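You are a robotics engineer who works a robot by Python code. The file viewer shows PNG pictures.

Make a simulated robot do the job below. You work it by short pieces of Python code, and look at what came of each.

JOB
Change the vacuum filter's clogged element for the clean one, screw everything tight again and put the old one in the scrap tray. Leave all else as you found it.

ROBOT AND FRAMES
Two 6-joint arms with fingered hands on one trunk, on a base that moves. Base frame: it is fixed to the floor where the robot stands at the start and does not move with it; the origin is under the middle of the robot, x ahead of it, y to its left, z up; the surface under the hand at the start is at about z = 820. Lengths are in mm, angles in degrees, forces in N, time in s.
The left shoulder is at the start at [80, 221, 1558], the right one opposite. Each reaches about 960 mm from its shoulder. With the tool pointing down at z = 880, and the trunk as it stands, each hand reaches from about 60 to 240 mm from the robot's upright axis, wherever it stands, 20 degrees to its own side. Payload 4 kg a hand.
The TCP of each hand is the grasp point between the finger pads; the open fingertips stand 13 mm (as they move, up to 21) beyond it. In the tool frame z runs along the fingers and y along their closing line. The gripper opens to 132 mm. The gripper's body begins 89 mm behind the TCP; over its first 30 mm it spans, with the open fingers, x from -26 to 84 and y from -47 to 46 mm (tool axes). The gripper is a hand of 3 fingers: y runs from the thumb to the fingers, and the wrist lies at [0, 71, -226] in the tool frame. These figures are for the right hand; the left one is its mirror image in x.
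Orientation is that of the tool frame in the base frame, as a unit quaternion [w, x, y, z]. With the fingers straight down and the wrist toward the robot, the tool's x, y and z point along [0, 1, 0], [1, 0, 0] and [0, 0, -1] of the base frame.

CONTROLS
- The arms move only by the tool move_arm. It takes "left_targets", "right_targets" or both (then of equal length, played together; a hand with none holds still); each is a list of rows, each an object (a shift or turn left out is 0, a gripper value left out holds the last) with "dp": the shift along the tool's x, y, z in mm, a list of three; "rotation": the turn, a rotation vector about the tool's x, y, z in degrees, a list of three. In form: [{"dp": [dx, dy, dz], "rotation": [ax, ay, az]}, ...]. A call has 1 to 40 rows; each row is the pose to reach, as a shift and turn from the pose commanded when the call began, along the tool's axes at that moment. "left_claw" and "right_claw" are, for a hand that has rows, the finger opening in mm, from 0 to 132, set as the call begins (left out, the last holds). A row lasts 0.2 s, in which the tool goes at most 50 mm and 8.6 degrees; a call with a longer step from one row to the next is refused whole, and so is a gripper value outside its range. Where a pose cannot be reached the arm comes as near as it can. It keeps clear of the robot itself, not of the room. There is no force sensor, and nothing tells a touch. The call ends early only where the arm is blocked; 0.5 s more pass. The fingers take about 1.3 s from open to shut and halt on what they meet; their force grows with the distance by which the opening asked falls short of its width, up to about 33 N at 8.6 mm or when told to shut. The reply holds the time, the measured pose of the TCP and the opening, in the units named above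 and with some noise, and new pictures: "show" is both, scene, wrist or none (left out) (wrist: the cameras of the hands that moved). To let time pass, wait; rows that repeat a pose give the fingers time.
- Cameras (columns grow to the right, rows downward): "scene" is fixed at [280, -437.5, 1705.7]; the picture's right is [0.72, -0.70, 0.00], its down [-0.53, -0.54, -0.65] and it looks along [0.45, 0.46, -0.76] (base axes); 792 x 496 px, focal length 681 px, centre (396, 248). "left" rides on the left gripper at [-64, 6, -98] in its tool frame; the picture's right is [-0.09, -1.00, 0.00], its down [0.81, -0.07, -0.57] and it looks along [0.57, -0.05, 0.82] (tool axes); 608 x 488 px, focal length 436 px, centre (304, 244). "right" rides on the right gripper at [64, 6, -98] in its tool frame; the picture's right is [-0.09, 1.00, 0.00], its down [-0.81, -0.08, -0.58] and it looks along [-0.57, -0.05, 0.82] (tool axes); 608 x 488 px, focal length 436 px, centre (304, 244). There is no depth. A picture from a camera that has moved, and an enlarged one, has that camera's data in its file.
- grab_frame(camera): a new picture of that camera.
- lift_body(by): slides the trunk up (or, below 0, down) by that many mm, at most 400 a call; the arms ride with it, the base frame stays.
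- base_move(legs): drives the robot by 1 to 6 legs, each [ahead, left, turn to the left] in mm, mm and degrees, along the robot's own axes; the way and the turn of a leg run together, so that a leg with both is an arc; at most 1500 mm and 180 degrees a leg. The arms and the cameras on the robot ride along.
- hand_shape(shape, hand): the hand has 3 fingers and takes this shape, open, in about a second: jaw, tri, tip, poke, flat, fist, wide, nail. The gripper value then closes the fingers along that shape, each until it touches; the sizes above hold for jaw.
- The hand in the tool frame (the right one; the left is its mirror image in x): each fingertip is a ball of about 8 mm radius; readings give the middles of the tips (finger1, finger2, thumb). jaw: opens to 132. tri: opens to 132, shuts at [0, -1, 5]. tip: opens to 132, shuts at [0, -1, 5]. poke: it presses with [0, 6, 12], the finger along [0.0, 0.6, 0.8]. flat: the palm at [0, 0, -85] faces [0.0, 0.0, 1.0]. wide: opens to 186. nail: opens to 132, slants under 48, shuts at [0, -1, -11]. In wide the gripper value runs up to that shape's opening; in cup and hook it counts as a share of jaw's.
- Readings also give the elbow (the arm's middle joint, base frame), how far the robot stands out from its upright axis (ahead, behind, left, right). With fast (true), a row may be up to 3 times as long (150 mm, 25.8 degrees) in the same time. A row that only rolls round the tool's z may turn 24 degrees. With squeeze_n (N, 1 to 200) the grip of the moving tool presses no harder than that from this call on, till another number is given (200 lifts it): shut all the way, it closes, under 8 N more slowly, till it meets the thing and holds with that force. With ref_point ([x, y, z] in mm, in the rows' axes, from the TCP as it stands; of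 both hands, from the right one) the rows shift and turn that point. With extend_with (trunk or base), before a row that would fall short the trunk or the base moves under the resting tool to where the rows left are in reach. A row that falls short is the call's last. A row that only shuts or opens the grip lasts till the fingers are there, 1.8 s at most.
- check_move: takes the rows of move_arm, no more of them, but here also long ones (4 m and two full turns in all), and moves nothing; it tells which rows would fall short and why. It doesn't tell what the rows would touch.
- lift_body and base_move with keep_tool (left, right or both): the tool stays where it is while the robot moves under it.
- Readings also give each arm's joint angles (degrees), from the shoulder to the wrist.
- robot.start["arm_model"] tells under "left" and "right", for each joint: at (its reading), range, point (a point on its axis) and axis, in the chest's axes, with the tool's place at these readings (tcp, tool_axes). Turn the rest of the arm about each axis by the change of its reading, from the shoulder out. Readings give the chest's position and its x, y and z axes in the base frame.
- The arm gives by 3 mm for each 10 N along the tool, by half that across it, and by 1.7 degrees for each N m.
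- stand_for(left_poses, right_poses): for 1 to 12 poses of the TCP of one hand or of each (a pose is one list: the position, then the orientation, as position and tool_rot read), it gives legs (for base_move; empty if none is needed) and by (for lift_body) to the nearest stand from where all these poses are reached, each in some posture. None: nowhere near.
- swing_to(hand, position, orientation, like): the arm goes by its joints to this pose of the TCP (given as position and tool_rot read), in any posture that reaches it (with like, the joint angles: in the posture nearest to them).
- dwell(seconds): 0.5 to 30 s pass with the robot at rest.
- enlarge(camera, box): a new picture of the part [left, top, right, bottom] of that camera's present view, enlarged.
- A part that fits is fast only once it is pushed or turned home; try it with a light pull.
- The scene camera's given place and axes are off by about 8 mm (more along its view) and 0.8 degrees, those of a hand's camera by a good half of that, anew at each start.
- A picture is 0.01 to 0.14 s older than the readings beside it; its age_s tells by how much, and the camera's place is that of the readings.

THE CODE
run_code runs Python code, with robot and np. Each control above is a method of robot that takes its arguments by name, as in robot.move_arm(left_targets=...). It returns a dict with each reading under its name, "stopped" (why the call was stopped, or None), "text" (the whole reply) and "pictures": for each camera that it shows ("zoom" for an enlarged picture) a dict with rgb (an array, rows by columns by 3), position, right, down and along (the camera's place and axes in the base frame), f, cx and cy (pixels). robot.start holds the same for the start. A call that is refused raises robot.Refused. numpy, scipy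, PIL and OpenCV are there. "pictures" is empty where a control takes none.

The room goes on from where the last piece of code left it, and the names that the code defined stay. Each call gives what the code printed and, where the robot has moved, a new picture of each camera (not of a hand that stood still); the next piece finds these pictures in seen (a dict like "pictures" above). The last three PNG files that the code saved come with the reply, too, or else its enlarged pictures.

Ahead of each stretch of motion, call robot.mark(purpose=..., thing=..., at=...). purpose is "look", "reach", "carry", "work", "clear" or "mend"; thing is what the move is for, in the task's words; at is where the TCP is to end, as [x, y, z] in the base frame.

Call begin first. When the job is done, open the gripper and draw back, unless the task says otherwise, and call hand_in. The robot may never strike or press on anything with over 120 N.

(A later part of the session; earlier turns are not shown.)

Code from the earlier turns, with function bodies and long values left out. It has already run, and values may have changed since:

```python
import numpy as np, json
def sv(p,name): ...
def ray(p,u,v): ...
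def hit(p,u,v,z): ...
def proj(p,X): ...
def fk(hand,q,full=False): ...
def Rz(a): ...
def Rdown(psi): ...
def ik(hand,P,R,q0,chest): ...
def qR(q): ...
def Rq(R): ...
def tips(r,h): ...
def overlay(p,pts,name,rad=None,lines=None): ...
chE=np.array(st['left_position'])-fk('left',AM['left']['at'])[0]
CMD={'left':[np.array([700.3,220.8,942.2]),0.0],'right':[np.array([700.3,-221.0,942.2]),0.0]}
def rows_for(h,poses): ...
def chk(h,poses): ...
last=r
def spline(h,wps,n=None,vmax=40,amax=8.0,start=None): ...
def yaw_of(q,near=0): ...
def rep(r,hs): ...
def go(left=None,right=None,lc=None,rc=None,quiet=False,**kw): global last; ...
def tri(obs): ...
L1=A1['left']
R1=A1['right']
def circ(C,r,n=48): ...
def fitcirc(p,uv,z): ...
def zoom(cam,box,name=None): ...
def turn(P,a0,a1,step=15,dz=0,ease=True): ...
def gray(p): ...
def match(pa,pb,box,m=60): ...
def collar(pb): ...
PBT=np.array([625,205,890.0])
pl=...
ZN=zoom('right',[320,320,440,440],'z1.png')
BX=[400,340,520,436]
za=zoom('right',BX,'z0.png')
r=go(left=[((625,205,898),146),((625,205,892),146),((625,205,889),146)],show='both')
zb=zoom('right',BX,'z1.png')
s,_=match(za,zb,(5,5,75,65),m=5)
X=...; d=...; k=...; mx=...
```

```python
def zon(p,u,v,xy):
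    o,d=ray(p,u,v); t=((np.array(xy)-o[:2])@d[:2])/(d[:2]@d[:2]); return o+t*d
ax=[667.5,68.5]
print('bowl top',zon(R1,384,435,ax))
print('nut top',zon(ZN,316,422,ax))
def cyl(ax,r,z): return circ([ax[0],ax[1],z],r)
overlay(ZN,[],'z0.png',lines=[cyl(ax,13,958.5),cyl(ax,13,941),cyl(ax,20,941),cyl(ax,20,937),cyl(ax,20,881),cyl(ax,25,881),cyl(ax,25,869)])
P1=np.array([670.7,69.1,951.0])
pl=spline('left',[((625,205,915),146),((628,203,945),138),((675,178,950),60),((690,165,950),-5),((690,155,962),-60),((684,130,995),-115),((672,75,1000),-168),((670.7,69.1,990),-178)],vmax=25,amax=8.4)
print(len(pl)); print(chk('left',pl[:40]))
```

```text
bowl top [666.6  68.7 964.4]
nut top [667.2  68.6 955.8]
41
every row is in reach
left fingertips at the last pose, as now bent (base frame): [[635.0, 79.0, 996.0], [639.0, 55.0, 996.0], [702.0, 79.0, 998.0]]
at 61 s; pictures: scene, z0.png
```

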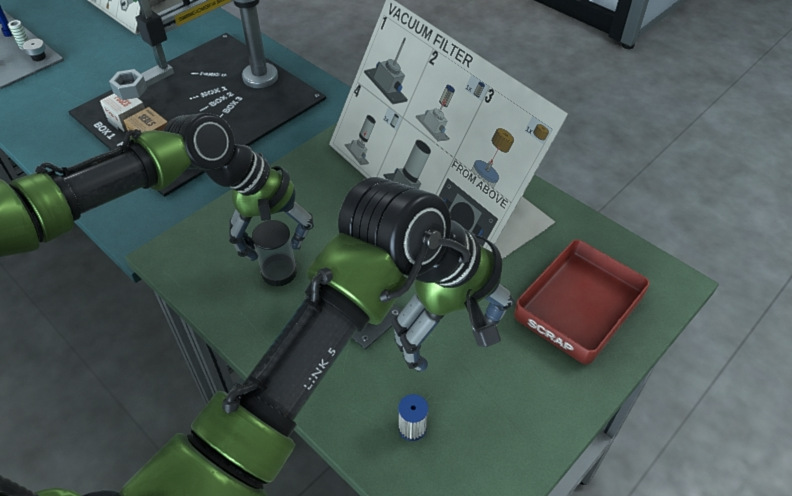

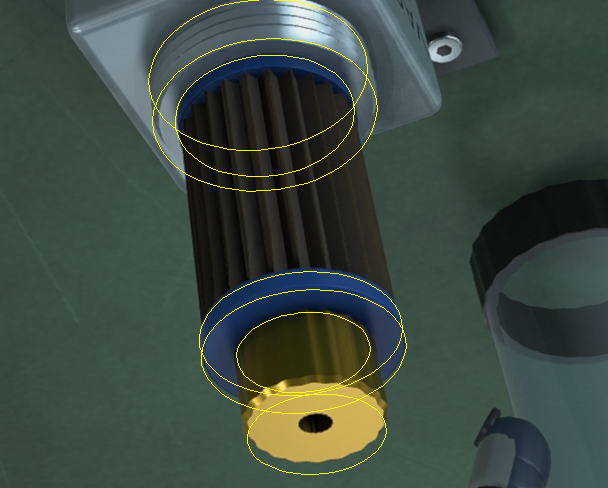

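```python
robot.mark(purpose='clear',thing='filter bowl',at=[625,205,930])
r=go(left=[((625,205,888.5),146)]*3+[((625,205,897),146),((625,205,915),146),((625,205,932),146)],lc=76)
zc=zoom('right',BX,'z0.png'); print(match(zb,zc,(150,55,350,160),m=30))
pl=spline('left',[((632,201,946),130),((675,178,950),60),((690,165,950),-5),((690,155,962),-60),((684,130,992),-115),((672,75,995),-168),((670.7,69.1,985),-178)],vmax=25,amax=8.4)
print(len(pl)); t=chk('left',pl); print(t)
if len(pl)<=40 and 'every row' in t:
    robot.mark(purpose='reach',thing='brass nut',at=[670,68,954])
    r=go(left=pl,lc=48,show='both'); A5=r['pictures']; rA5=r
    zoom('right',[320,368,440,488],'z1.png')
```

```text
t=63.7 left pos [624.1 204.6 931.9] cmd [625. 205. 932.] yaw 145.9 cmd 146.0 tilt [0.1 0.3] w 76.1 tips [[-12.1, 46.2, 5.8], [11.6, 46.1, 5.6], [-0.1, -46.7, 4.6]] q [3.3, 0.6, 0.0, 87.5, 27.2, -57.3, 134.2] stopped None
(array([ -3.6, -10.3], dtype=float32), 0.91)
39
every row is in reach
left fingertips at the last pose, as now bent (base frame): [[623.0, 79.0, 982.0], [623.0, 55.0, 982.0], [716.0, 70.0, 983.0]]
t=72.1 left pos [667.7  67.6 987.2] cmd [670.7  69.1 985. ] yaw -178.1 cmd -178.0 tilt [ 0.1 -0.2] w 47.7 tips [[-11.9, 31.9, 4.6], [12.4, 31.7, 5.0], [0.0, -32.4, 4.0]] q [-20.3, 9.2, 0.0, 86.1, -16.5, -58.4, -153.7] stopped None
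at 72 s; pictures: scene, left, z0.png, z1.png
```

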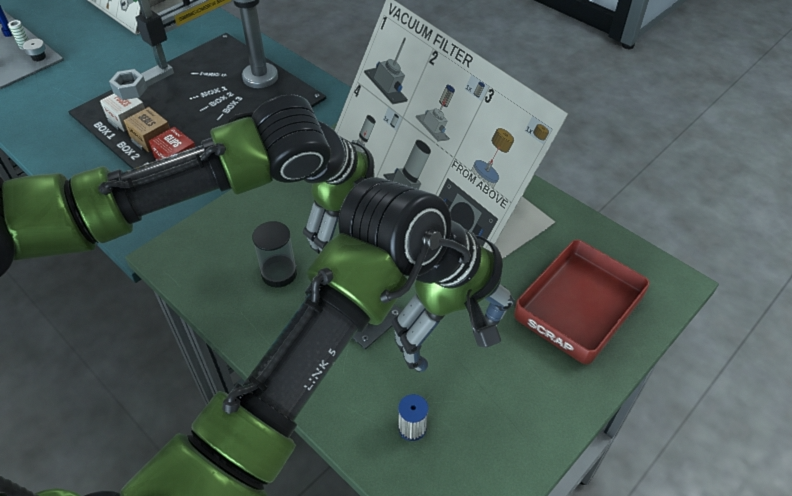

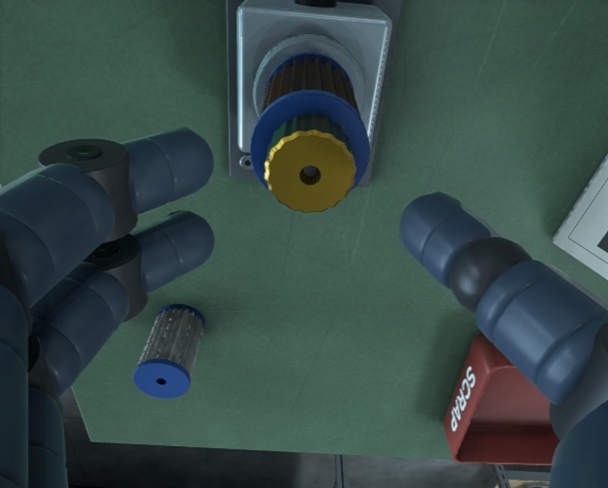

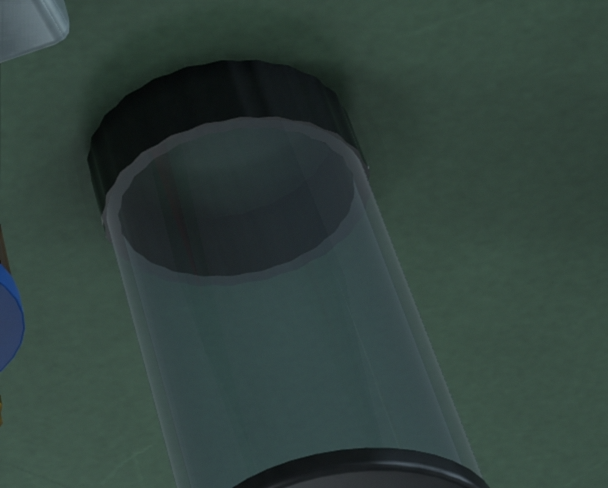

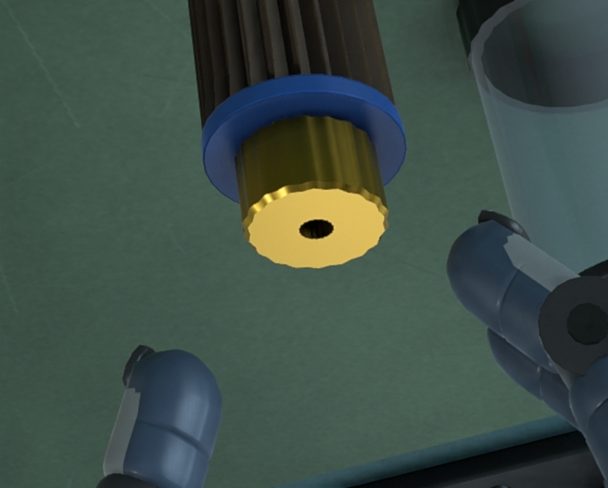

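```python
ZT=zoom('right',[320,368,440,488])
rr=dict(last); rr['left_position']=list(CMD['left'][0]+[-1.7,-1.2,1.2])
T=tips(rr,'left'); print(T)
overlay(ZT,T,'z0.png',8.5)
for (u,v),X in zip([(494,268),(176,396)],[T[0],T[2]]):
    o,d=ray(ZT,u,v); t=(X[1]+0.3-o[1])/d[1]; print(o+t*d, X)
print(chk('left',turn([670.7,69.1,953.5],-178,146)))
print(chk('left',turn([670.7,69.1,957],-178,146)))
print(chk('left',turn([670.7,69.1,960],-178,146)))
```

```text
[[636.7  78.7 981.5]
 [637.7  54.4 981.2]
 [701.4  69.  982.2]]
[638.2  79.  965.9] [636.7  78.7 981.5]
[698.6  69.3 980.4] [701.4  69.  982.2]
every row is in reach
left fingertips at the last pose, as now bent (base frame): [[649.0, 96.0, 950.0], [636.0, 76.0, 950.0], [696.0, 50.0, 951.0]]
every row is in reach
left fingertips at the last pose, as now bent (base frame): [[649.0, 96.0, 954.0], [636.0, 76.0, 954.0], [696.0, 50.0, 955.0]]
every row is in reach
left fingertips at the last pose, as now bent (base frame): [[649.0, 96.0, 957.0], [636.0, 76.0, 957.0], [696.0, 50.0, 958.0]]
at 72 s; pictures: scene, z0.png
```

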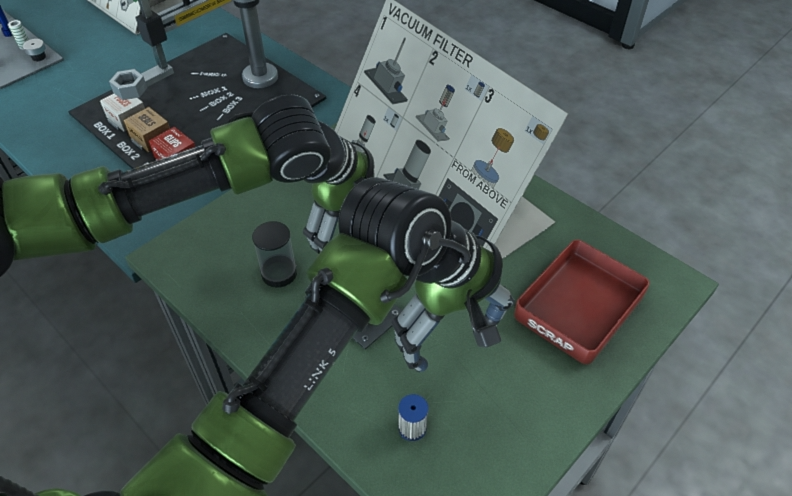

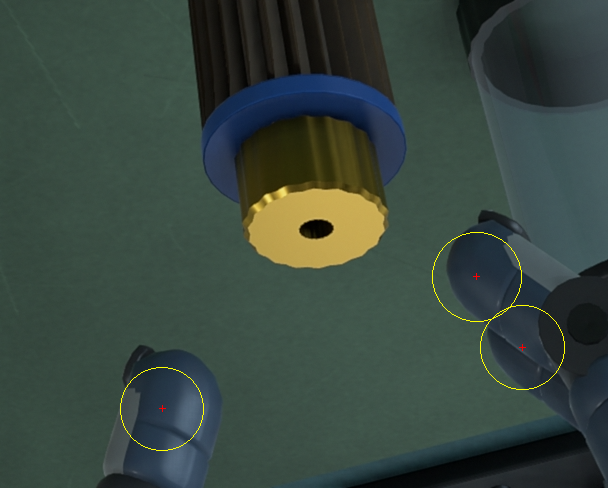

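```python
PN=np.array([670.7,69.1,955.5])
r=go(left=[(PN+[0,0,15],-178),(PN+[0,0,5],-178),(PN,-178)],lc=44)
NB=[330,365,430,445]
ZN0=zoom('right',NB,'z0.png')
r=go(left=[(PN,-178)],lc=0,squeeze_n=40,show='wrist'); A6=r['pictures']
ZN1=zoom('right',NB,'z1.png')
def tipcirc(r,h):
    T=np.array(r[h+'_fingertips']); X=T[:,:2]
    s=np.linalg.solve(np.c_[2*X,np.ones(3)],(X**2).sum(1)); return s[:2],np.sqrt(s[2]+s[:2]@s[:2])
print(tipcirc(r,'left'))
```

```text
t=73.2 left pos [669.1  67.6 958.6] cmd [670.7  69.1 955.5] yaw -178.1 cmd -178.0 tilt [ 0.  -0.2] w 44.4 tips [[-12.0, 29.9, 4.9], [11.5, 30.5, 4.6], [-0.2, -30.8, 5.0]] q [-20.2, 9.6, 0.0, 80.8, -17.4, -53.7, -152.1] stopped None
t=74.8 left pos [668.7  69.7 956.8] cmd [670.7  69.1 955.5] yaw -178.1 cmd -178.0 tilt [ 0.  -0.2] w 22.4 tips [[-11.5, 15.5, 4.9], [12.6, 17.3, 4.7], [0.1, -22.4, 3.9]] q [-20.3, 9.6, 0.0, 80.6, -17.5, -53.6, -152.0] stopped None
(array([ 1.9, -1.1]), np.float64(21.33649741218276))
at 75 s; pictures: scene, left, z0.png, z1.png
```

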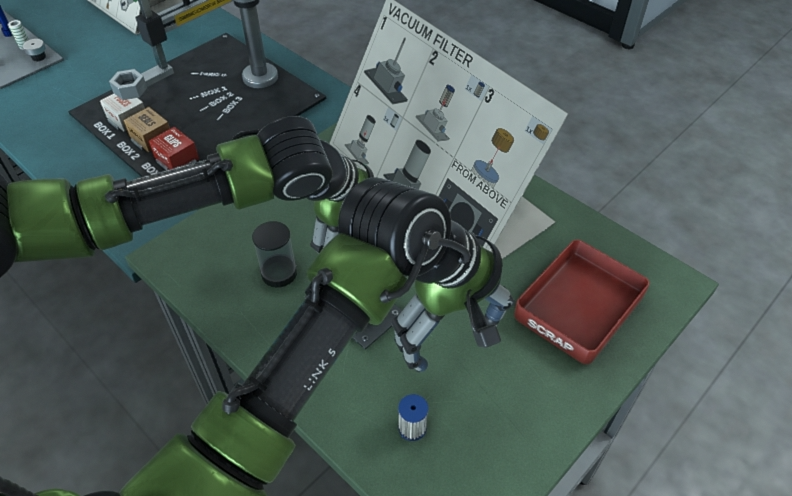

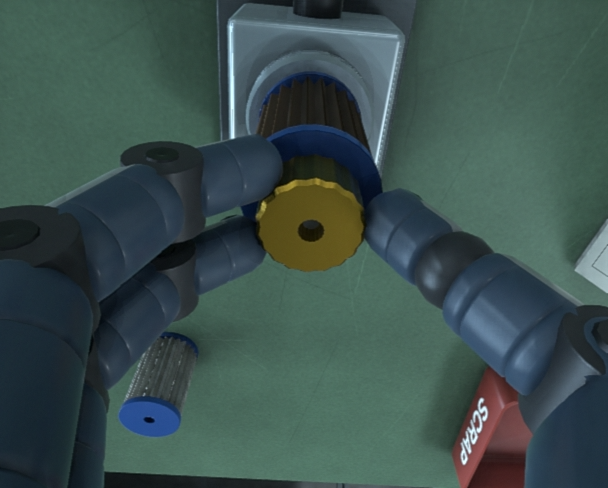

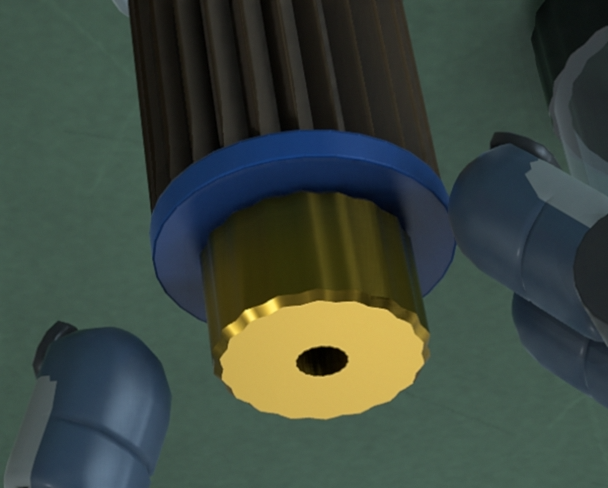

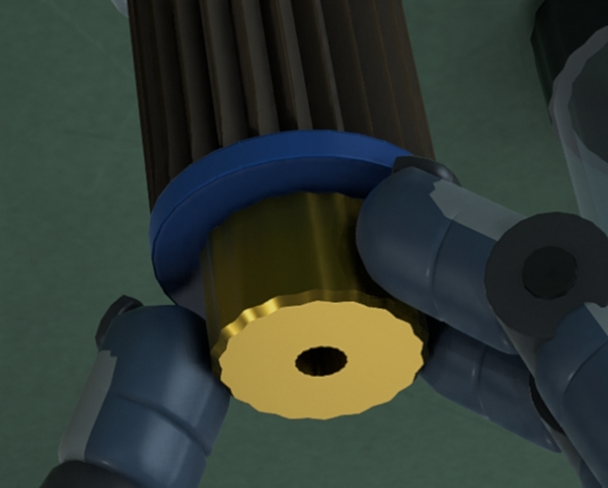

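```python
robot.mark(purpose='work',thing='brass nut',at=[670,68,956])
r=go(left=turn(PN,-178,-130,step=8)+turn(PN,-130,146,step=14,dz=0.9),show='wrist'); A7=r['pictures']
print(tipcirc(r,'left'))
ZN2=zoom('right',NB,'z1.png')
def nutrise(pb):
    s,m1=match(ZN0,pb,(135,10,260,120),m=15); c,mx=match(ZN0,pb,(285,335,360,390),m=100)
    X=np.array([667.2,68.6,956.]); k=proj(ZN0,X+[0,0,1])-proj(ZN0,X)
    return round(float((c-s)@k/(k@k)),2),mx,m1,c,s
print(nutrise(ZN1),nutrise(ZN2))
```

```text
t=81.1 left pos [670.4  68.4 957.6] cmd [670.7  69.1 956.4] yaw 145.8 cmd 146.0 tilt [-0.1  0.2] w 21.8 tips [[-12.5, 12.4, 5.1], [11.5, 15.9, 4.7], [-0.1, -18.7, 2.3]] q [-14.8, 9.6, 0.0, 80.8, 15.2, -53.0, 155.5] stopped None
(array([ 1.6, -0. ]), np.float64(18.760192866111453))
(0.12, 1.0, 0.99, array([-0.9,  0.2], dtype=float32), array([-1. , -0.7], dtype=float32)) (1.05, 1.0, 0.99, array([1.7, 5.3], dtype=float32), array([ 0. , -2.2], dtype=float32))
at 81 s; pictures: scene, left, z1.png
```

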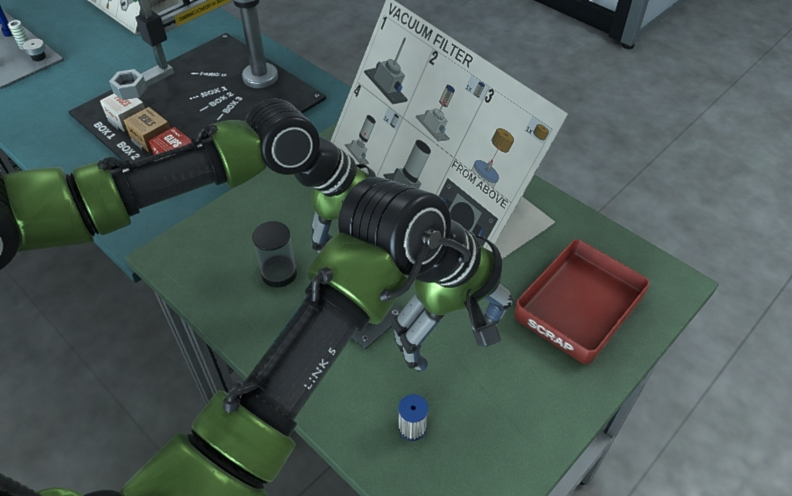

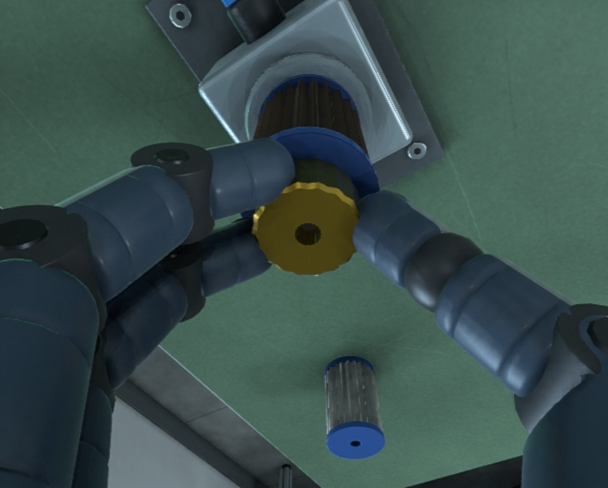

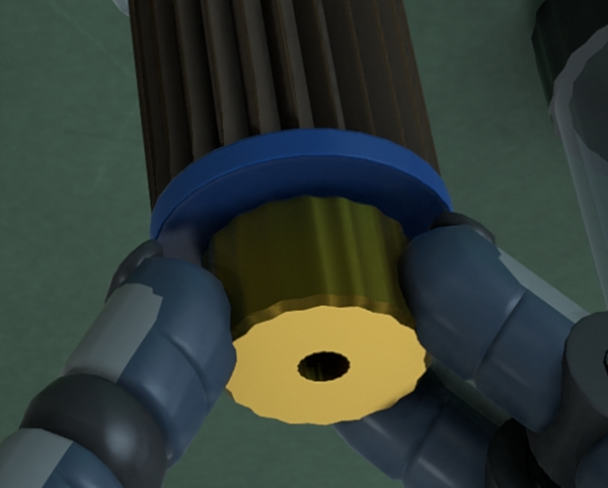

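```python
def nut_unscrew(rise,a0=-178,a1=146,bias=1.6):
    P=PN+[0,0,max(0,rise-2.0)]
    go(left=[(P+[0,0,1.0],146)]*2+turn(P,146,a0,step=20),lc=40,quiet=True)
    r=go(left=[(P,a0)],lc=0,squeeze_n=20,quiet=True)
    c0=nutrise(zoom('right',NB))
    r=go(left=[(P+[0,0,bias],a0+7)]+turn(P+[0,0,bias],a0+7,a1,step=15,dz=(a1-a0)/360),show='wrist')
    z=zoom('right',NB,'z1.png'); c=nutrise(z)
    print('before',c0[:3],'after',c,'expected',round(c0[0]+(a1-a0)/360,2),tipcirc(r,'left'))
    return c0[0],c[0],abs(c[0]-c0[0]-(a1-a0)/360)<0.4
rise=1.0
for i in range(2):
    b,rise,held=nut_unscrew(rise)
    if not held: break
```

```text
t=93.7 left pos [669.6  66.9 958.9] cmd [670.7  69.1 958. ] yaw 146.2 cmd 146.0 tilt [-0.  -0.4] w 18.7 tips [[-12.1, 14.7, 4.6], [11.7, 14.4, 5.3], [-0.3, -18.9, 3.7]] q [-14.6, 9.5, 0.0, 81.1, 15.7, -53.1, 155.7] stopped None
before (1.9, 1.0, 0.99) after (2.48, 1.0, 0.99, array([ 5.4, 13. ], dtype=float32), array([ 1. , -4.7], dtype=float32)) expected 2.8 (array([-0.4, -0.1]), np.float64(18.842666518285036))
t=105.9 left pos [668.6  67.8 958.6] cmd [670.7  69.1 958.5] yaw 146.0 cmd 146.0 tilt [-0.4 -0.2] w 20.2 tips [[-11.3, 15.0, 4.5], [12.0, 15.8, 4.7], [-0.1, -20.1, 2.4]] q [-14.5, 9.5, 0.0, 81.2, 15.7, -53.5, 155.7] stopped None
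before (2.15, 1.0, 0.99) after (3.97, 0.99, 0.99, array([ 7.1, 21.6], dtype=float32), array([ 1. , -6.9], dtype=float32)) expected 3.05 (array([ 0.9, -0.4]), np.float64(19.679212204748435))
at 106 s; pictures: scene, z1.png
```

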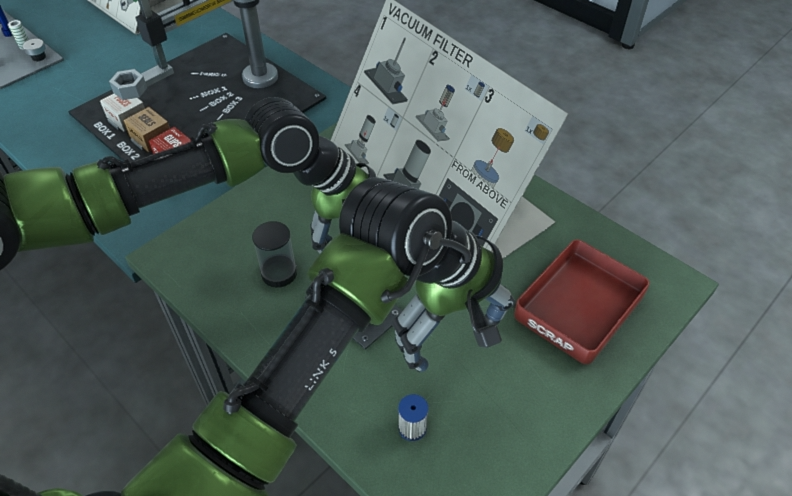

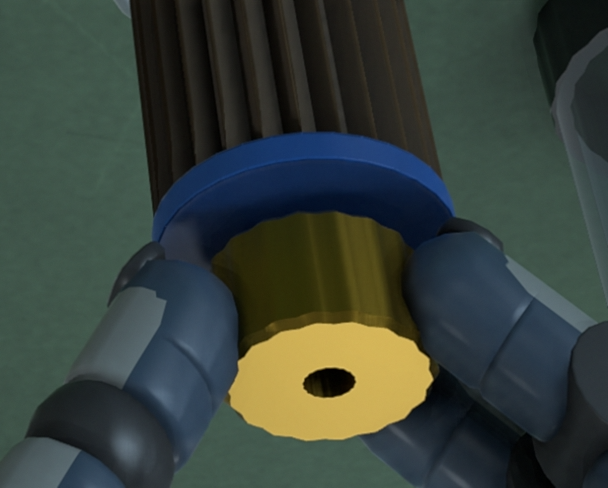

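```python
def nutrise(pb):
    s,m1=match(ZN0,pb,(190,110,350,165),m=15); c,mx=match(ZN0,pb,(285,335,360,390),m=100)
    X=np.array([667.2,68.6,956.]); k=proj(ZN0,X+[0,0,1])-proj(ZN0,X)
    return round(float((c-s)@k/(k@k)),2),mx,m1,c,s
print(nutrise(ZN1),nutrise(ZN2)); c=nutrise(zoom('right',NB)); print(c)
rise=c[0]
if abs(rise-2.7)<0.5:
    for i in range(2):
        b,rise,held=nut_unscrew(rise,bias=2.0)
        if not held: break
```

```text
(0.02, 1.0, 0.99, array([-0.9,  0.2], dtype=float32), array([-0.9,  0. ], dtype=float32)) (0.94, 1.0, 0.99, array([1.7, 5.3], dtype=float32), array([ 0.2, -1.4], dtype=float32))
(2.71, 0.99, 0.99, array([ 7.1, 21.6], dtype=float32), array([2.3, 2.2], dtype=float32))
t=119.0 left pos [669.2  69.  959.1] cmd [670.7  69.1 959.1] yaw 145.9 cmd 146.0 tilt [-0.1 -0.2] w 20.1 tips [[-11.6, 12.3, 5.4], [11.2, 14.9, 5.6], [-0.3, -19.7, 2.3]] q [-14.6, 9.4, 0.0, 81.4, 15.7, -53.3, 155.6] stopped None
before (2.69, 1.0, 0.99) after (3.65, 0.99, 0.99, array([ 5.6, 24.9], dtype=float32), array([-0.2, -1.1], dtype=float32)) expected 3.59 (array([ 1.5, -1.1]), np.float64(18.705846595838292))
t=130.8 left pos [667.8  66.9 962.1] cmd [670.7  69.1 960. ] yaw 146.1 cmd 146.0 tilt [ 0.3 -0.5] w 21.9 tips [[-11.7, 15.0, 4.1], [11.8, 16.0, 4.3], [0.3, -19.1, 2.5]] q [-14.7, 9.4, 0.0, 81.7, 15.5, -53.2, 155.8] stopped None
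before (3.6, 0.99, 0.99) after (6.64, 0.99, 0.99, array([13.9, 45.8], dtype=float32), array([-2. , -0.9], dtype=float32)) expected 4.5 (array([0.7, 0.2]), np.float64(19.3066997256929))
at 131 s; pictures: scene, left, z1.png
```

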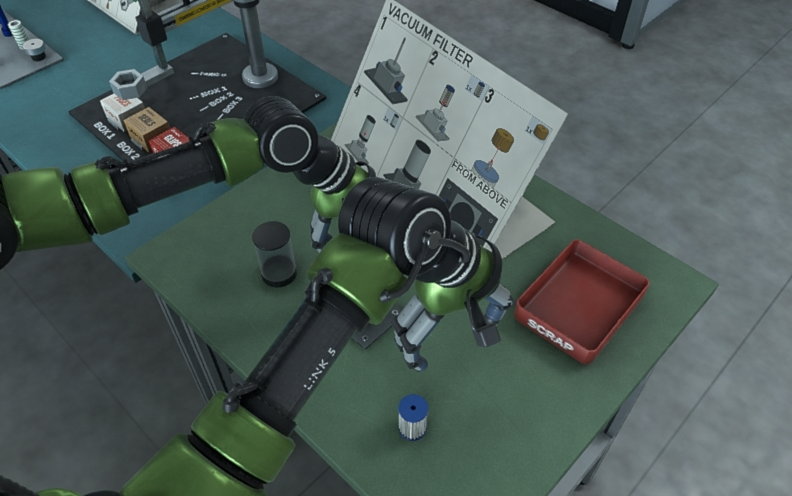

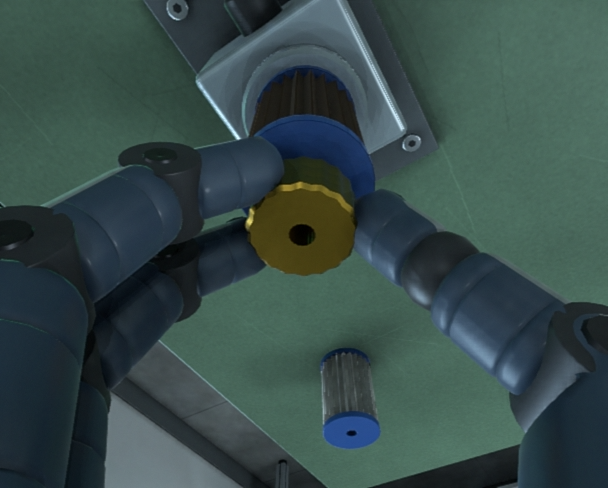

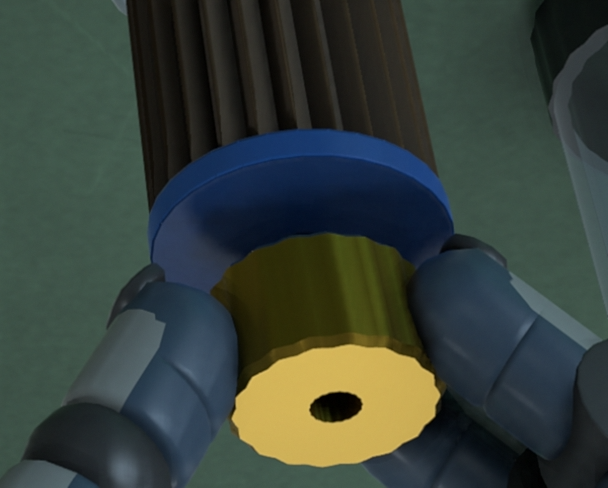

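```python
NUTREF=dict(cmd=[CMD['left'][0].copy(),CMD['left'][1]],rise=rise,pic=last['pictures']['left'],zoom=zoom('right',NB),r=last)
LW=np.array([762,212,1035.])
PE=np.array([670.4,70.1,915.5])
pl=spline('left',[((670.7,69.1,972),146),((671,69.5,990),146),((690,100,1015),146),(LW,146)],n=10)
pl=pl+[pl[-1]]*6
pr=[(CMD['right'][0],160)]*6+spline('right',[((645,-60,1040),160),((667,50,1010),160),((670.4,70.1,980),160)],n=10)
print(robot.check_move(left_targets=rows_for('left',pl),right_targets=rows_for('right',pr))['text'])
robot.mark(purpose='carry',thing='brass nut',at=list(LW))
r=go(left=pl[:6],show='wrist')
ZROD0=zoom('right',NB,'z0.png')
robot.mark(purpose='reach',thing='clogged element',at=[670,68,917])
r=go(left=pl[6:],right=pr[6:],rc=64,show='both'); A8=r['pictures']; rA8=r
```

```text
every row is in reach
left fingertips at the last pose, as now bent (base frame): [[755.0, 229.0, 1033.0], [741.0, 210.0, 1033.0], [776.0, 200.0, 1034.0]]
right fingertips at the last pose, as now bent (base frame): [[623.0, 73.0, 977.0], [631.0, 95.0, 977.0], [711.0, 54.0, 977.0]]
t=132.6 left pos [ 713.7  139.7 1029.7] cmd [ 716.5  141.7 1027.1] yaw 146.1 cmd 146.0 tilt [-0.2  0. ] w 21.9 tips [[-11.7, 15.0, 4.1], [11.7, 16.8, 3.9], [-0.3, -17.6, 2.9]] q [-4.9, 14.4, 0.0, 86.4, 20.0, -65.8, 148.5] stopped None
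t=136.0 left pos [ 761.6  210.4 1036. ] cmd [ 762.  212. 1035.] yaw 146.1 cmd 146.0 tilt [-0.2  0. ] w 22.2 tips [[-11.7, 15.0, 4.1], [13.2, 16.8, 3.6], [0.6, -19.2, 2.9]] q [3.2, 21.9, 0.0, 76.8, 24.9, -66.9, 139.5] stopped None
t=136.0 right pos [669.1  70.4 982.3] cmd [670.4  70.1 980. ] yaw 160.0 cmd 160.0 tilt [-0.3 -0. ] w 63.4 tips [[11.9, 39.7, 5.2], [-12.8, 39.8, 5.7], [0.8, -40.4, 3.7]] q [-37.0, 23.4, 0.0, 65.4, -35.4, -68.6, -115.8] stopped None
at 136 s; pictures: scene, right, left, z0.png
```

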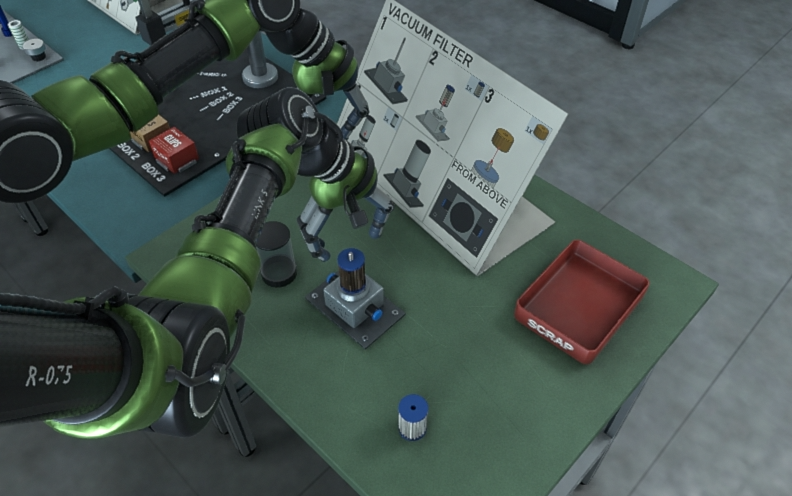

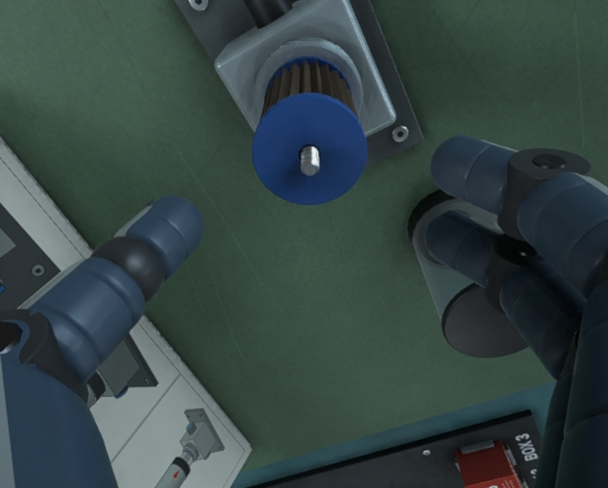

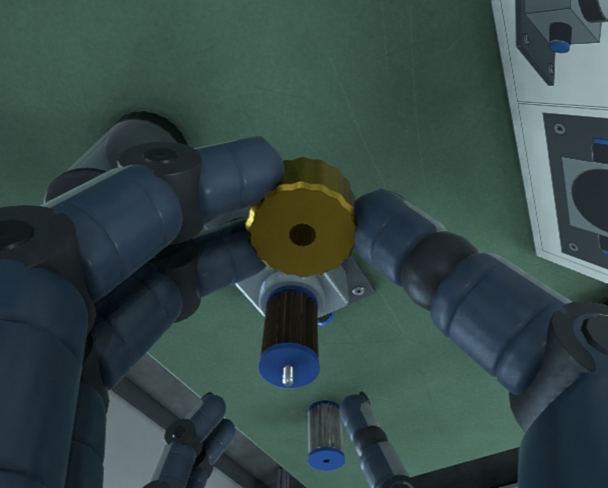

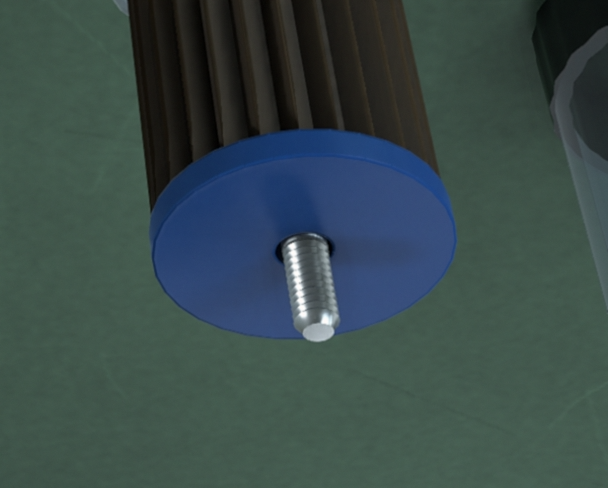

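```python
LB=[235,280,345,470]; SB=[310,200,400,330]
ZL_old=zoom('left',[220,270,360,420]); ZS_old=zoom('scene',[305,235,405,315])
r=go(right=[(PE+[0,0,45],160),(PE+[0,0,22],160),(PE+[0,0,6],160),(PE,160)],rc=58)
r=go(right=[(PE,160)],rc=0,squeeze_n=15,show='wrist'); ELREF=r['pictures']['right']; rEL=r; print(tipcirc(r,'right'))
sv(ELREF,'z0.png')
robot.mark(purpose='work',thing='clogged element',at=[670,68,995])
r=go(right=[(PE+[0,0,dz],160) for dz in (4,12,24,38,52,66,78)],show='both'); A9=r['pictures']; print(tipcirc(r,'right'))
ZL_up=zoom('left',[200,330,397,488],'z1.png'); ZS_up=zoom('scene',[290,195,420,315],'z2.png')
```

```text
t=137.2 right pos [669.6  69.7 917.7] cmd [670.4  70.1 915.5] yaw 160.0 cmd 160.0 tilt [-0.3 -0. ] w 57.7 tips [[12.3, 37.1, 4.6], [-11.4, 37.6, 5.1], [-0.1, -37.9, 4.3]] q [-36.9, 26.7, 0.0, 49.2, -39.3, -58.3, -107.1] stopped None
t=139.5 right pos [670.1  69.7 917.5] cmd [670.4  70.1 915.5] yaw 160.0 cmd 160.0 tilt [-0.3 -0. ] w 31.8 tips [[12.0, 23.7, 4.8], [-11.8, 22.4, 5.2], [-0.4, -25.0, 4.0]] q [-36.9, 26.7, 0.0, 49.2, -39.3, -58.2, -107.0] stopped None
(array([1.3, 0.5]), np.float64(25.546348424119472))
t=141.4 right pos [669.2  69.7 995.9] cmd [670.4  70.1 993.5] yaw 160.0 cmd 160.0 tilt [-0.3 -0. ] w 31.3 tips [[12.0, 23.7, 4.8], [-11.8, 22.4, 5.2], [-0.4, -25.0, 4.0]] q [-36.9, 23.1, 0.0, 68.0, -34.9, -70.3, -117.2] stopped None
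(array([1.3, 0.5]), np.float64(25.546348424119472))
at 141 s; pictures: scene, right, z0.png, z1.png, z2.png
```

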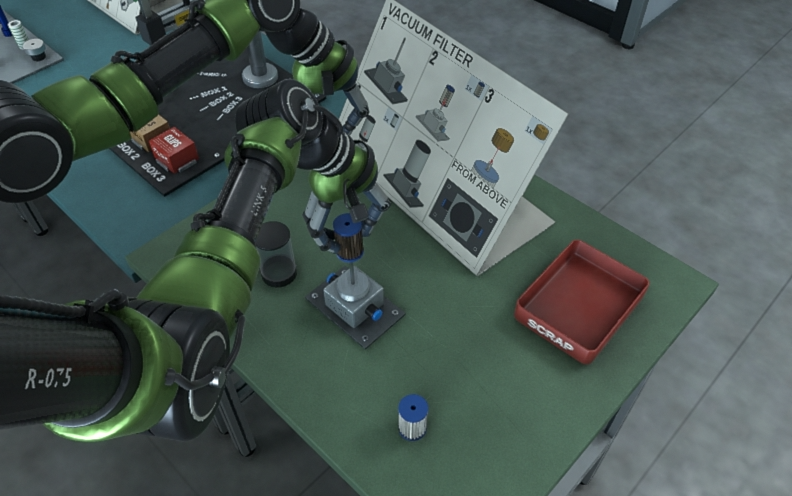

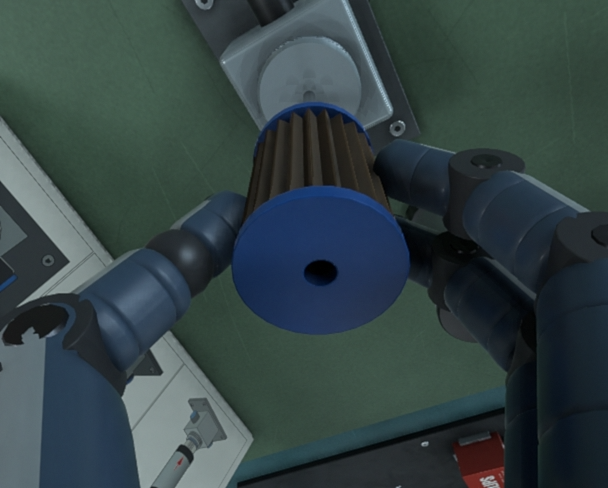

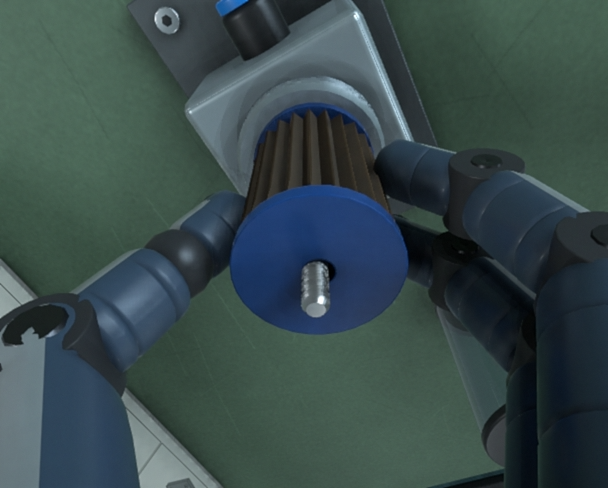

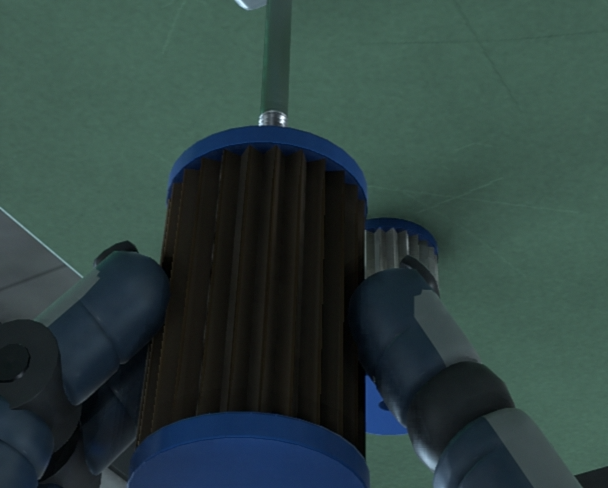

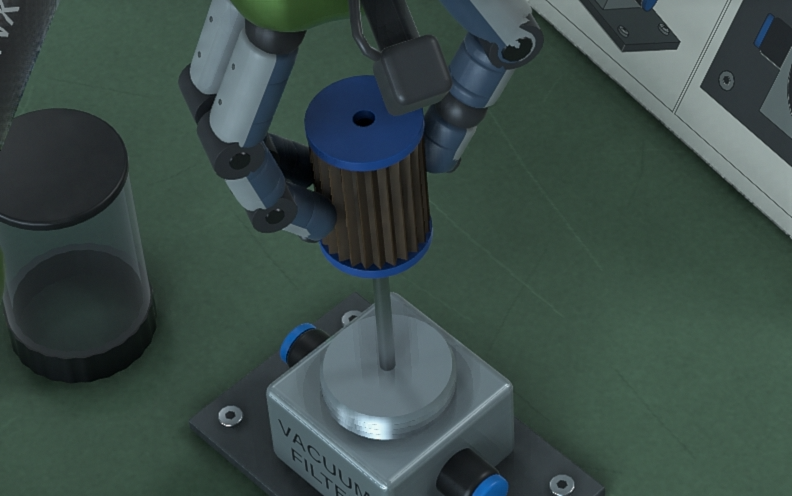

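```python
ZTR=zoom('scene',[495,230,675,370],'z0.png')
Sx=A9['scene']
off=np.array([-5.,5.5,0])
for z in (855,860,865):
    print(z,[hit(Sx,u,v,z)+off for u,v in [(514,303),(592,353),(650,281),(577,239)]])
print(hit(Sx,589,364,820)+off, zon(Sx,592,353,hit(Sx,589,364,820)[:2]))
print(tri([(L1,464,311),(Sx,514+0,304)]))
chN=chE+[99.6,0,25]
for P in ([915,-180,860],[930,-180,860]):
  for dz in (-150,-180,-210,-240):
    q,e=ik('right',np.array(P,float),Rdown(160),[0,40,0,40,-20,-50,-140],chN+[0,0,dz]); print(P,dz,q,round(e,1))
for dz in (-180,-210):
    for P in ([590,-145,856],[670,70,1000],[670,70,915],[670,70,990]):
        q,e=ik('right',np.array(P,float),Rdown(160),[0,10,0,80,-20,-50,-140],chN+[0,0,dz]); print(P,dz,q,round(e,1))
    q,e=ik('left',LW,Rdown(146),[0,10,0,80,20,-50,140],chN+[0,0,dz]); print('left',dz,q,round(e,1))
```

```text
855 [array([ 834.7, -118.3,  855. ]), array([ 846.1, -254.2,  855. ]), array([1021.4, -241. ,  855. ]), array([1011.4, -108.2,  855. ])]
860 [array([ 831.4, -120.2,  860. ]), array([ 842.8, -255.3,  860. ]), array([1017. , -242.1,  860. ]), array([1007.1, -110.1,  860. ])]
865 [array([ 828.1, -122. ,  865. ]), array([ 839.4, -256.3,  865. ]), array([1012.6, -243.2,  865. ]), array([1002.8, -112. ,  865. ])]
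[ 850.6 -255.   820. ] [ 855.  -258.6  849.3]
(array([ 843.2, -118.9,  835. ]), [np.float64(6.890475329051687), np.float64(6.890475329051277)])
[915, -180, 860] -150 [  -5.5   56.3    0.    12.1  -30.1  -32.5 -134.1] 28.1
[915, -180, 860] -180 [  -5.6   58.6    0.    12.1  -28.   -35.5 -136.6] 16.5
[915, -180, 860] -210 [  -5.6   61.     0.    12.1  -26.3  -38.6 -138.8] 5.9
[915, -180, 860] -240 [  -5.6   57.4    0.    24.5  -22.2  -47.2 -144.3] 0.0
[930, -180, 860] -150 [  -5.3   56.6    0.    12.1  -30.3  -31.7 -133.9] 39.7
[930, -180, 860] -180 [  -5.4   58.9    0.    12.1  -28.2  -34.6 -136.4] 28.2
[930, -180, 860] -210 [  -5.4   61.2    0.    12.1  -26.4  -37.6 -138.6] 17.6
[930, -180, 860] -240 [  -5.5   63.6    0.    12.1  -24.9  -40.6 -140.6] 8.2
[590, -145, 856] -180 [ -16.4   -3.3    0.   109.3  -23.4  -73.5 -143.5] 0.0
[670, 70, 1000] -180 [ -36.8   28.3    0.    91.6  -32.5  -94.5 -133.3] 0.0
[670, 70, 915] -180 [ -36.8   24.2    0.    83.2  -32.6  -84.1 -126.6] 0.0
[670, 70, 990] -180 [ -36.8   27.7    0.    90.8  -32.5  -93.3 -132.6] 0.0
left -180 [  3.4  30.    0.   95.   23.  -91.4 150.2] 0.0
[590, -145, 856] -210 [ -16.4   -2.3    0.   113.3  -22.9  -78.2 -145.6] 0.0
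[670, 70, 1000] -210 [ -36.8   30.3    0.    93.7  -32.8  -98.  -135.6] 0.0
[670, 70, 915] -210 [ -36.8   25.4    0.    86.6  -32.5  -87.8 -129.1] 0.0
[670, 70, 990] -210 [ -36.8   29.6    0.    93.   -32.7  -96.8 -134.8] 0.0
left -210 [  3.4  32.4   0.   96.6  23.1 -95.1 151.8] 0.0
at 141 s; pictures: z0.png
```

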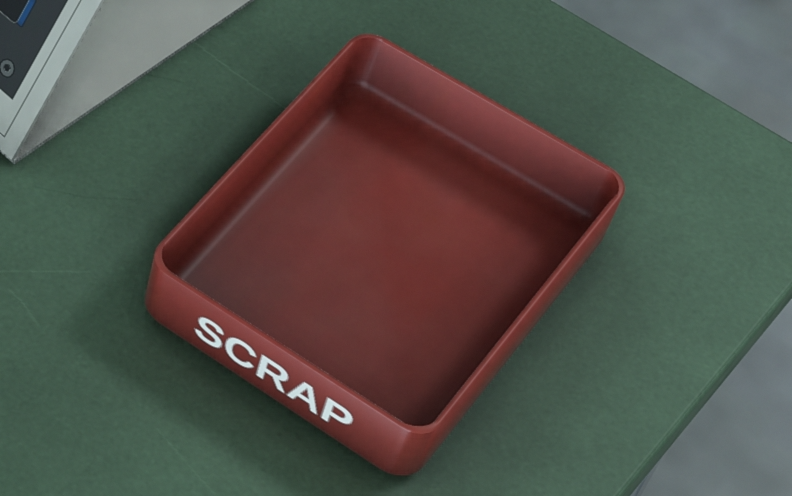

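```python
def cmd_tips(h):
    t=robot.check_move(**{h+'_targets':[{'dp':[0,0,0]}]})['text']; return t
print(cmd_tips('left'))
pr=spline('right',[((676,58,1005),160),((740,-70,1050),160),((850,-165,1105),160),((908,-185,1120),160)],vmax=35)
t=chk('right',pr); print(t)
if 'every row' in t:
    robot.mark(purpose='carry',thing='clogged element',at=[908,-185,858])
    r=go(right=pr)
    r=robot.lift_body(by=-240,keep_tool='left'); last=r
    CMD['right'][0]=CMD['right'][0]+[0,0,-240]
    rep(r,['left','right']); print(r['text'])
    print(cmd_tips('left'))
```

```text
every row is in reach
left fingertips at the last pose, as now bent (base frame): [[755.0, 229.0, 1033.0], [741.0, 210.0, 1033.0], [776.0, 200.0, 1034.0]]
every row is in reach
right fingertips at the last pose, as now bent (base frame): [[879.0, -189.0, 1116.0], [889.0, -168.0, 1116.0], [929.0, -195.0, 1117.0]]
t=144.4 right pos [ 908.3 -188.  1123.1] cmd [ 908. -185. 1120.] yaw 159.7 cmd 160.0 tilt [-0.4  0.2] w 31.8 tips [[12.0, 23.7, 4.8], [-11.8, 22.4, 5.2], [-0.4, -25.0, 4.0]] q [-5.1, 51.5, 0.0, 40.1, -19.2, -56.1, -149.2] stopped None
t=148.5 left pos [ 760.1  210.2 1036. ] cmd [ 762.  212. 1035.] yaw 146.1 cmd 146.0 tilt [-0.2  0. ] w 21.3 tips [[-11.8, 14.9, 4.3], [13.2, 16.8, 3.6], [0.6, -19.2, 2.9]] q [3.3, 34.4, 0.0, 99.1, 23.1, -98.9, 153.5] stopped None
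t=148.5 right pos [ 907.6 -187.5  884.6] cmd [ 908. -185.  880.] yaw 160.0 cmd 160.0 tilt [-0.3 -0. ] w 31.5 tips [[12.0, 23.7, 4.8], [-11.8, 22.4, 5.2], [-0.4, -25.0, 4.0]] q [-5.1, 51.6, 0.0, 39.8, -19.3, -55.7, -149.1] stopped None
t: 148.5
left_position: [760.1, 210.2, 1036.0]
left_tool_rot: [-0.001, -0.47, 0.883, 0.001]
left_grip_width: 21.3
left_shape: jaw
left_fingertips: [[-11.8, 14.9, 4.3], [13.2, 16.8, 3.6], [0.6, -19.2, 2.9]]
left_joint angles: [3.3, 34.4, 0.0, 99.1, 23.1, -98.9, 153.5]
left_elbow: [423.1, 235.4, 1057.7]
right_position: [907.6, -187.5, 884.6]
right_tool_rot: [-0.002, -0.573, 0.819, 0.001]
right_grip_width: 31.5
right_shape: jaw
right_fingertips: [[12.0, 23.7, 4.8], [-11.8, 22.4, 5.2], [-0.4, -25.0, 4.0]]
right_joint angles: [-5.1, 51.6, 0.0, 39.8, -19.3, -55.7, -149.1]
right_elbow: [496.0, -191.2, 1140.3]
trunk travel left (down, up): [-596.0, 244.0]
robot x, y, heading: [100.6, 0.4, 0.0]
stands out: [874.0, 290.0, 302.0, 298.0]
chest position: [106.8, -1.1, 1345.2]
chest axes: [[1.0, -0.0017, -0.004], [0.0017, 1.0, -0.0002], [0.004, 0.0002, 1.0]]
every row is in reach
left fingertips at the last pose, as now bent (base frame): [[755.0, 229.0, 1031.0], [740.0, 210.0, 1032.0], [776.0, 200.0, 1033.0]]
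at 148 s; pictures: scene, right
```

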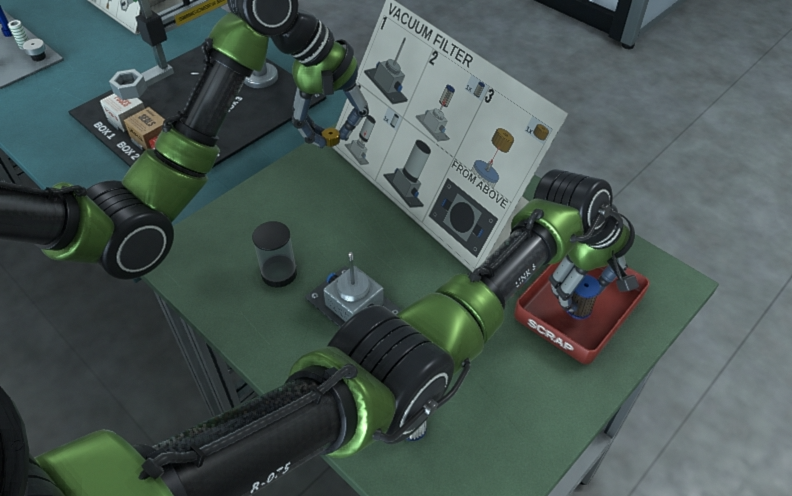

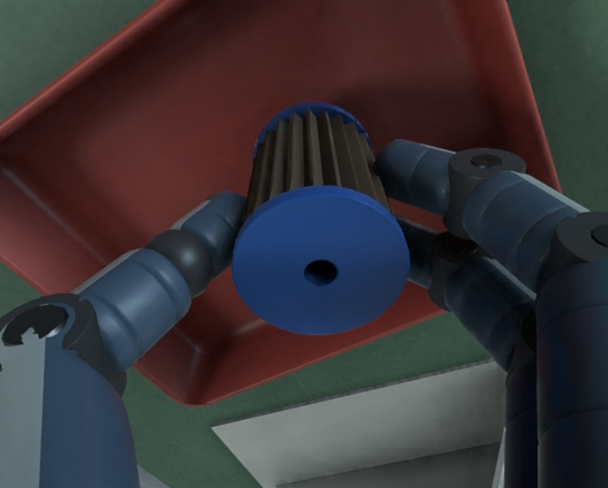

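```python
Rp=seen['right']
print([hit(Rp,u,v,856) for u,v in [(505,0),(530,90),(556,190),(190,405),(0,125),(160,0)]])
pr=[((908,-185,868),160),((908,-185,859),160),((908,-185,853),160)]
print(chk('right',pr))
r=go(right=pr,show='both')
p=r['pictures']['right']; print(match(Rp,p,(290,245,355,300),m=30),match(Rp,p,(275,98,350,135),m=30))
zoom('scene',[520,250,660,360],'z0.png');
```

```text
[array([ 839.4, -212.5,  856. ]), array([ 837.2, -186.6,  856. ]), array([ 834.7, -149.9,  856. ]), array([1008. , -104.9,  856. ]), array([ 981.1, -244.2,  856. ]), array([ 918.7, -250.4,  856. ])]
every row is in reach
right fingertips at the last pose, as now bent (base frame): [[880.0, -190.0, 851.0], [890.0, -168.0, 851.0], [930.0, -195.0, 852.0]]
t=149.7 right pos [ 908.  -185.9  859.2] cmd [ 908. -185.  853.] yaw 160.0 cmd 160.0 tilt [-0.3 -0. ] w 32.1 tips [[12.0, 23.7, 4.8], [-11.8, 22.4, 5.2], [-0.4, -25.0, 4.0]] q [-5.2, 53.4, 0.0, 32.0, -20.8, -50.1, -146.5] stopped None
(array([-0.9,  1.3], dtype=float32), 1.0) (array([1.6, 4.1], dtype=float32), 0.64)
at 150 s; pictures: scene, right, z0.png
```

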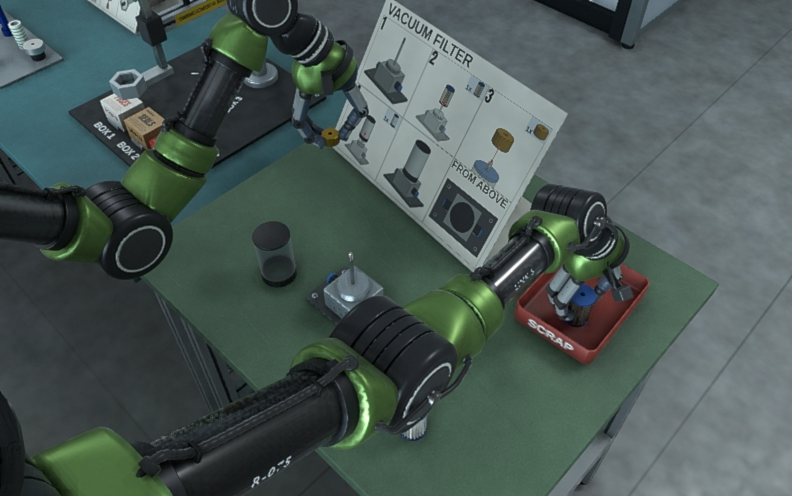

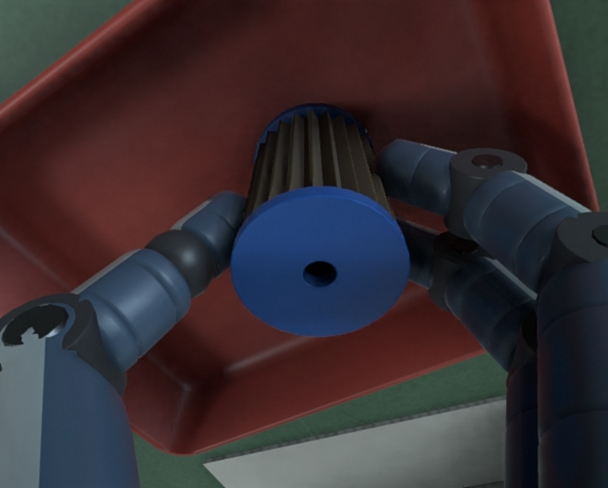

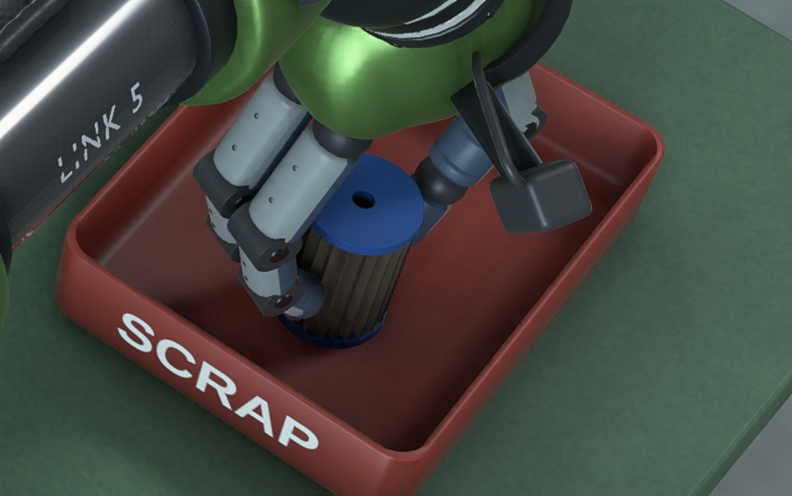

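```python
E=hit(R1,368,99,878.5); print(E, hit(L1,167.3,349.3,880))
PC=np.array([E[0]+2.0+1.0,E[1]-0.3+1.0,851.0]); print(PC)
robot.mark(purpose='clear',thing='clogged element',at=[905,-185,925])
r=go(right=[((908,-185,854.5),160)]*3+[((908,-185,864),160),((908,-185,885),160)],rc=56,quiet=True)
pr=spline('right',[((907,-185,915),160),((880,-182,938),160),((750,-162,945),160),((620,-146,938),160),(PC+[0,0,64.5],160)],vmax=38)
t=chk('right',pr); print(t)
robot.mark(purpose='reach',thing='clean element',at=[float(PC[0]),float(PC[1]),854])
r=go(right=pr,rc=62,show='both'); A10=r['pictures']; rA10=r
```

```text
[ 588.3 -143.3  878.5] [ 590.5 -145.1  880. ]
[ 591.3 -142.6  851. ]
every row is in reach
right fingertips at the last pose, as now bent (base frame): [[552.0, -143.0, 914.0], [561.0, -121.0, 914.0], [624.0, -156.0, 915.0]]
t=154.5 right pos [ 588.8 -145.1  921.7] cmd [ 591.3 -142.6  915.5] yaw 160.0 cmd 160.0 tilt [-0.2  0. ] w 62.0 tips [[11.5, 39.0, 5.6], [-12.6, 38.9, 4.6], [-0.2, -40.0, 4.4]] q [-16.4, 3.1, 0.0, 123.9, -22.5, -92.7, -151.6] stopped None
at 155 s; pictures: scene, right
```

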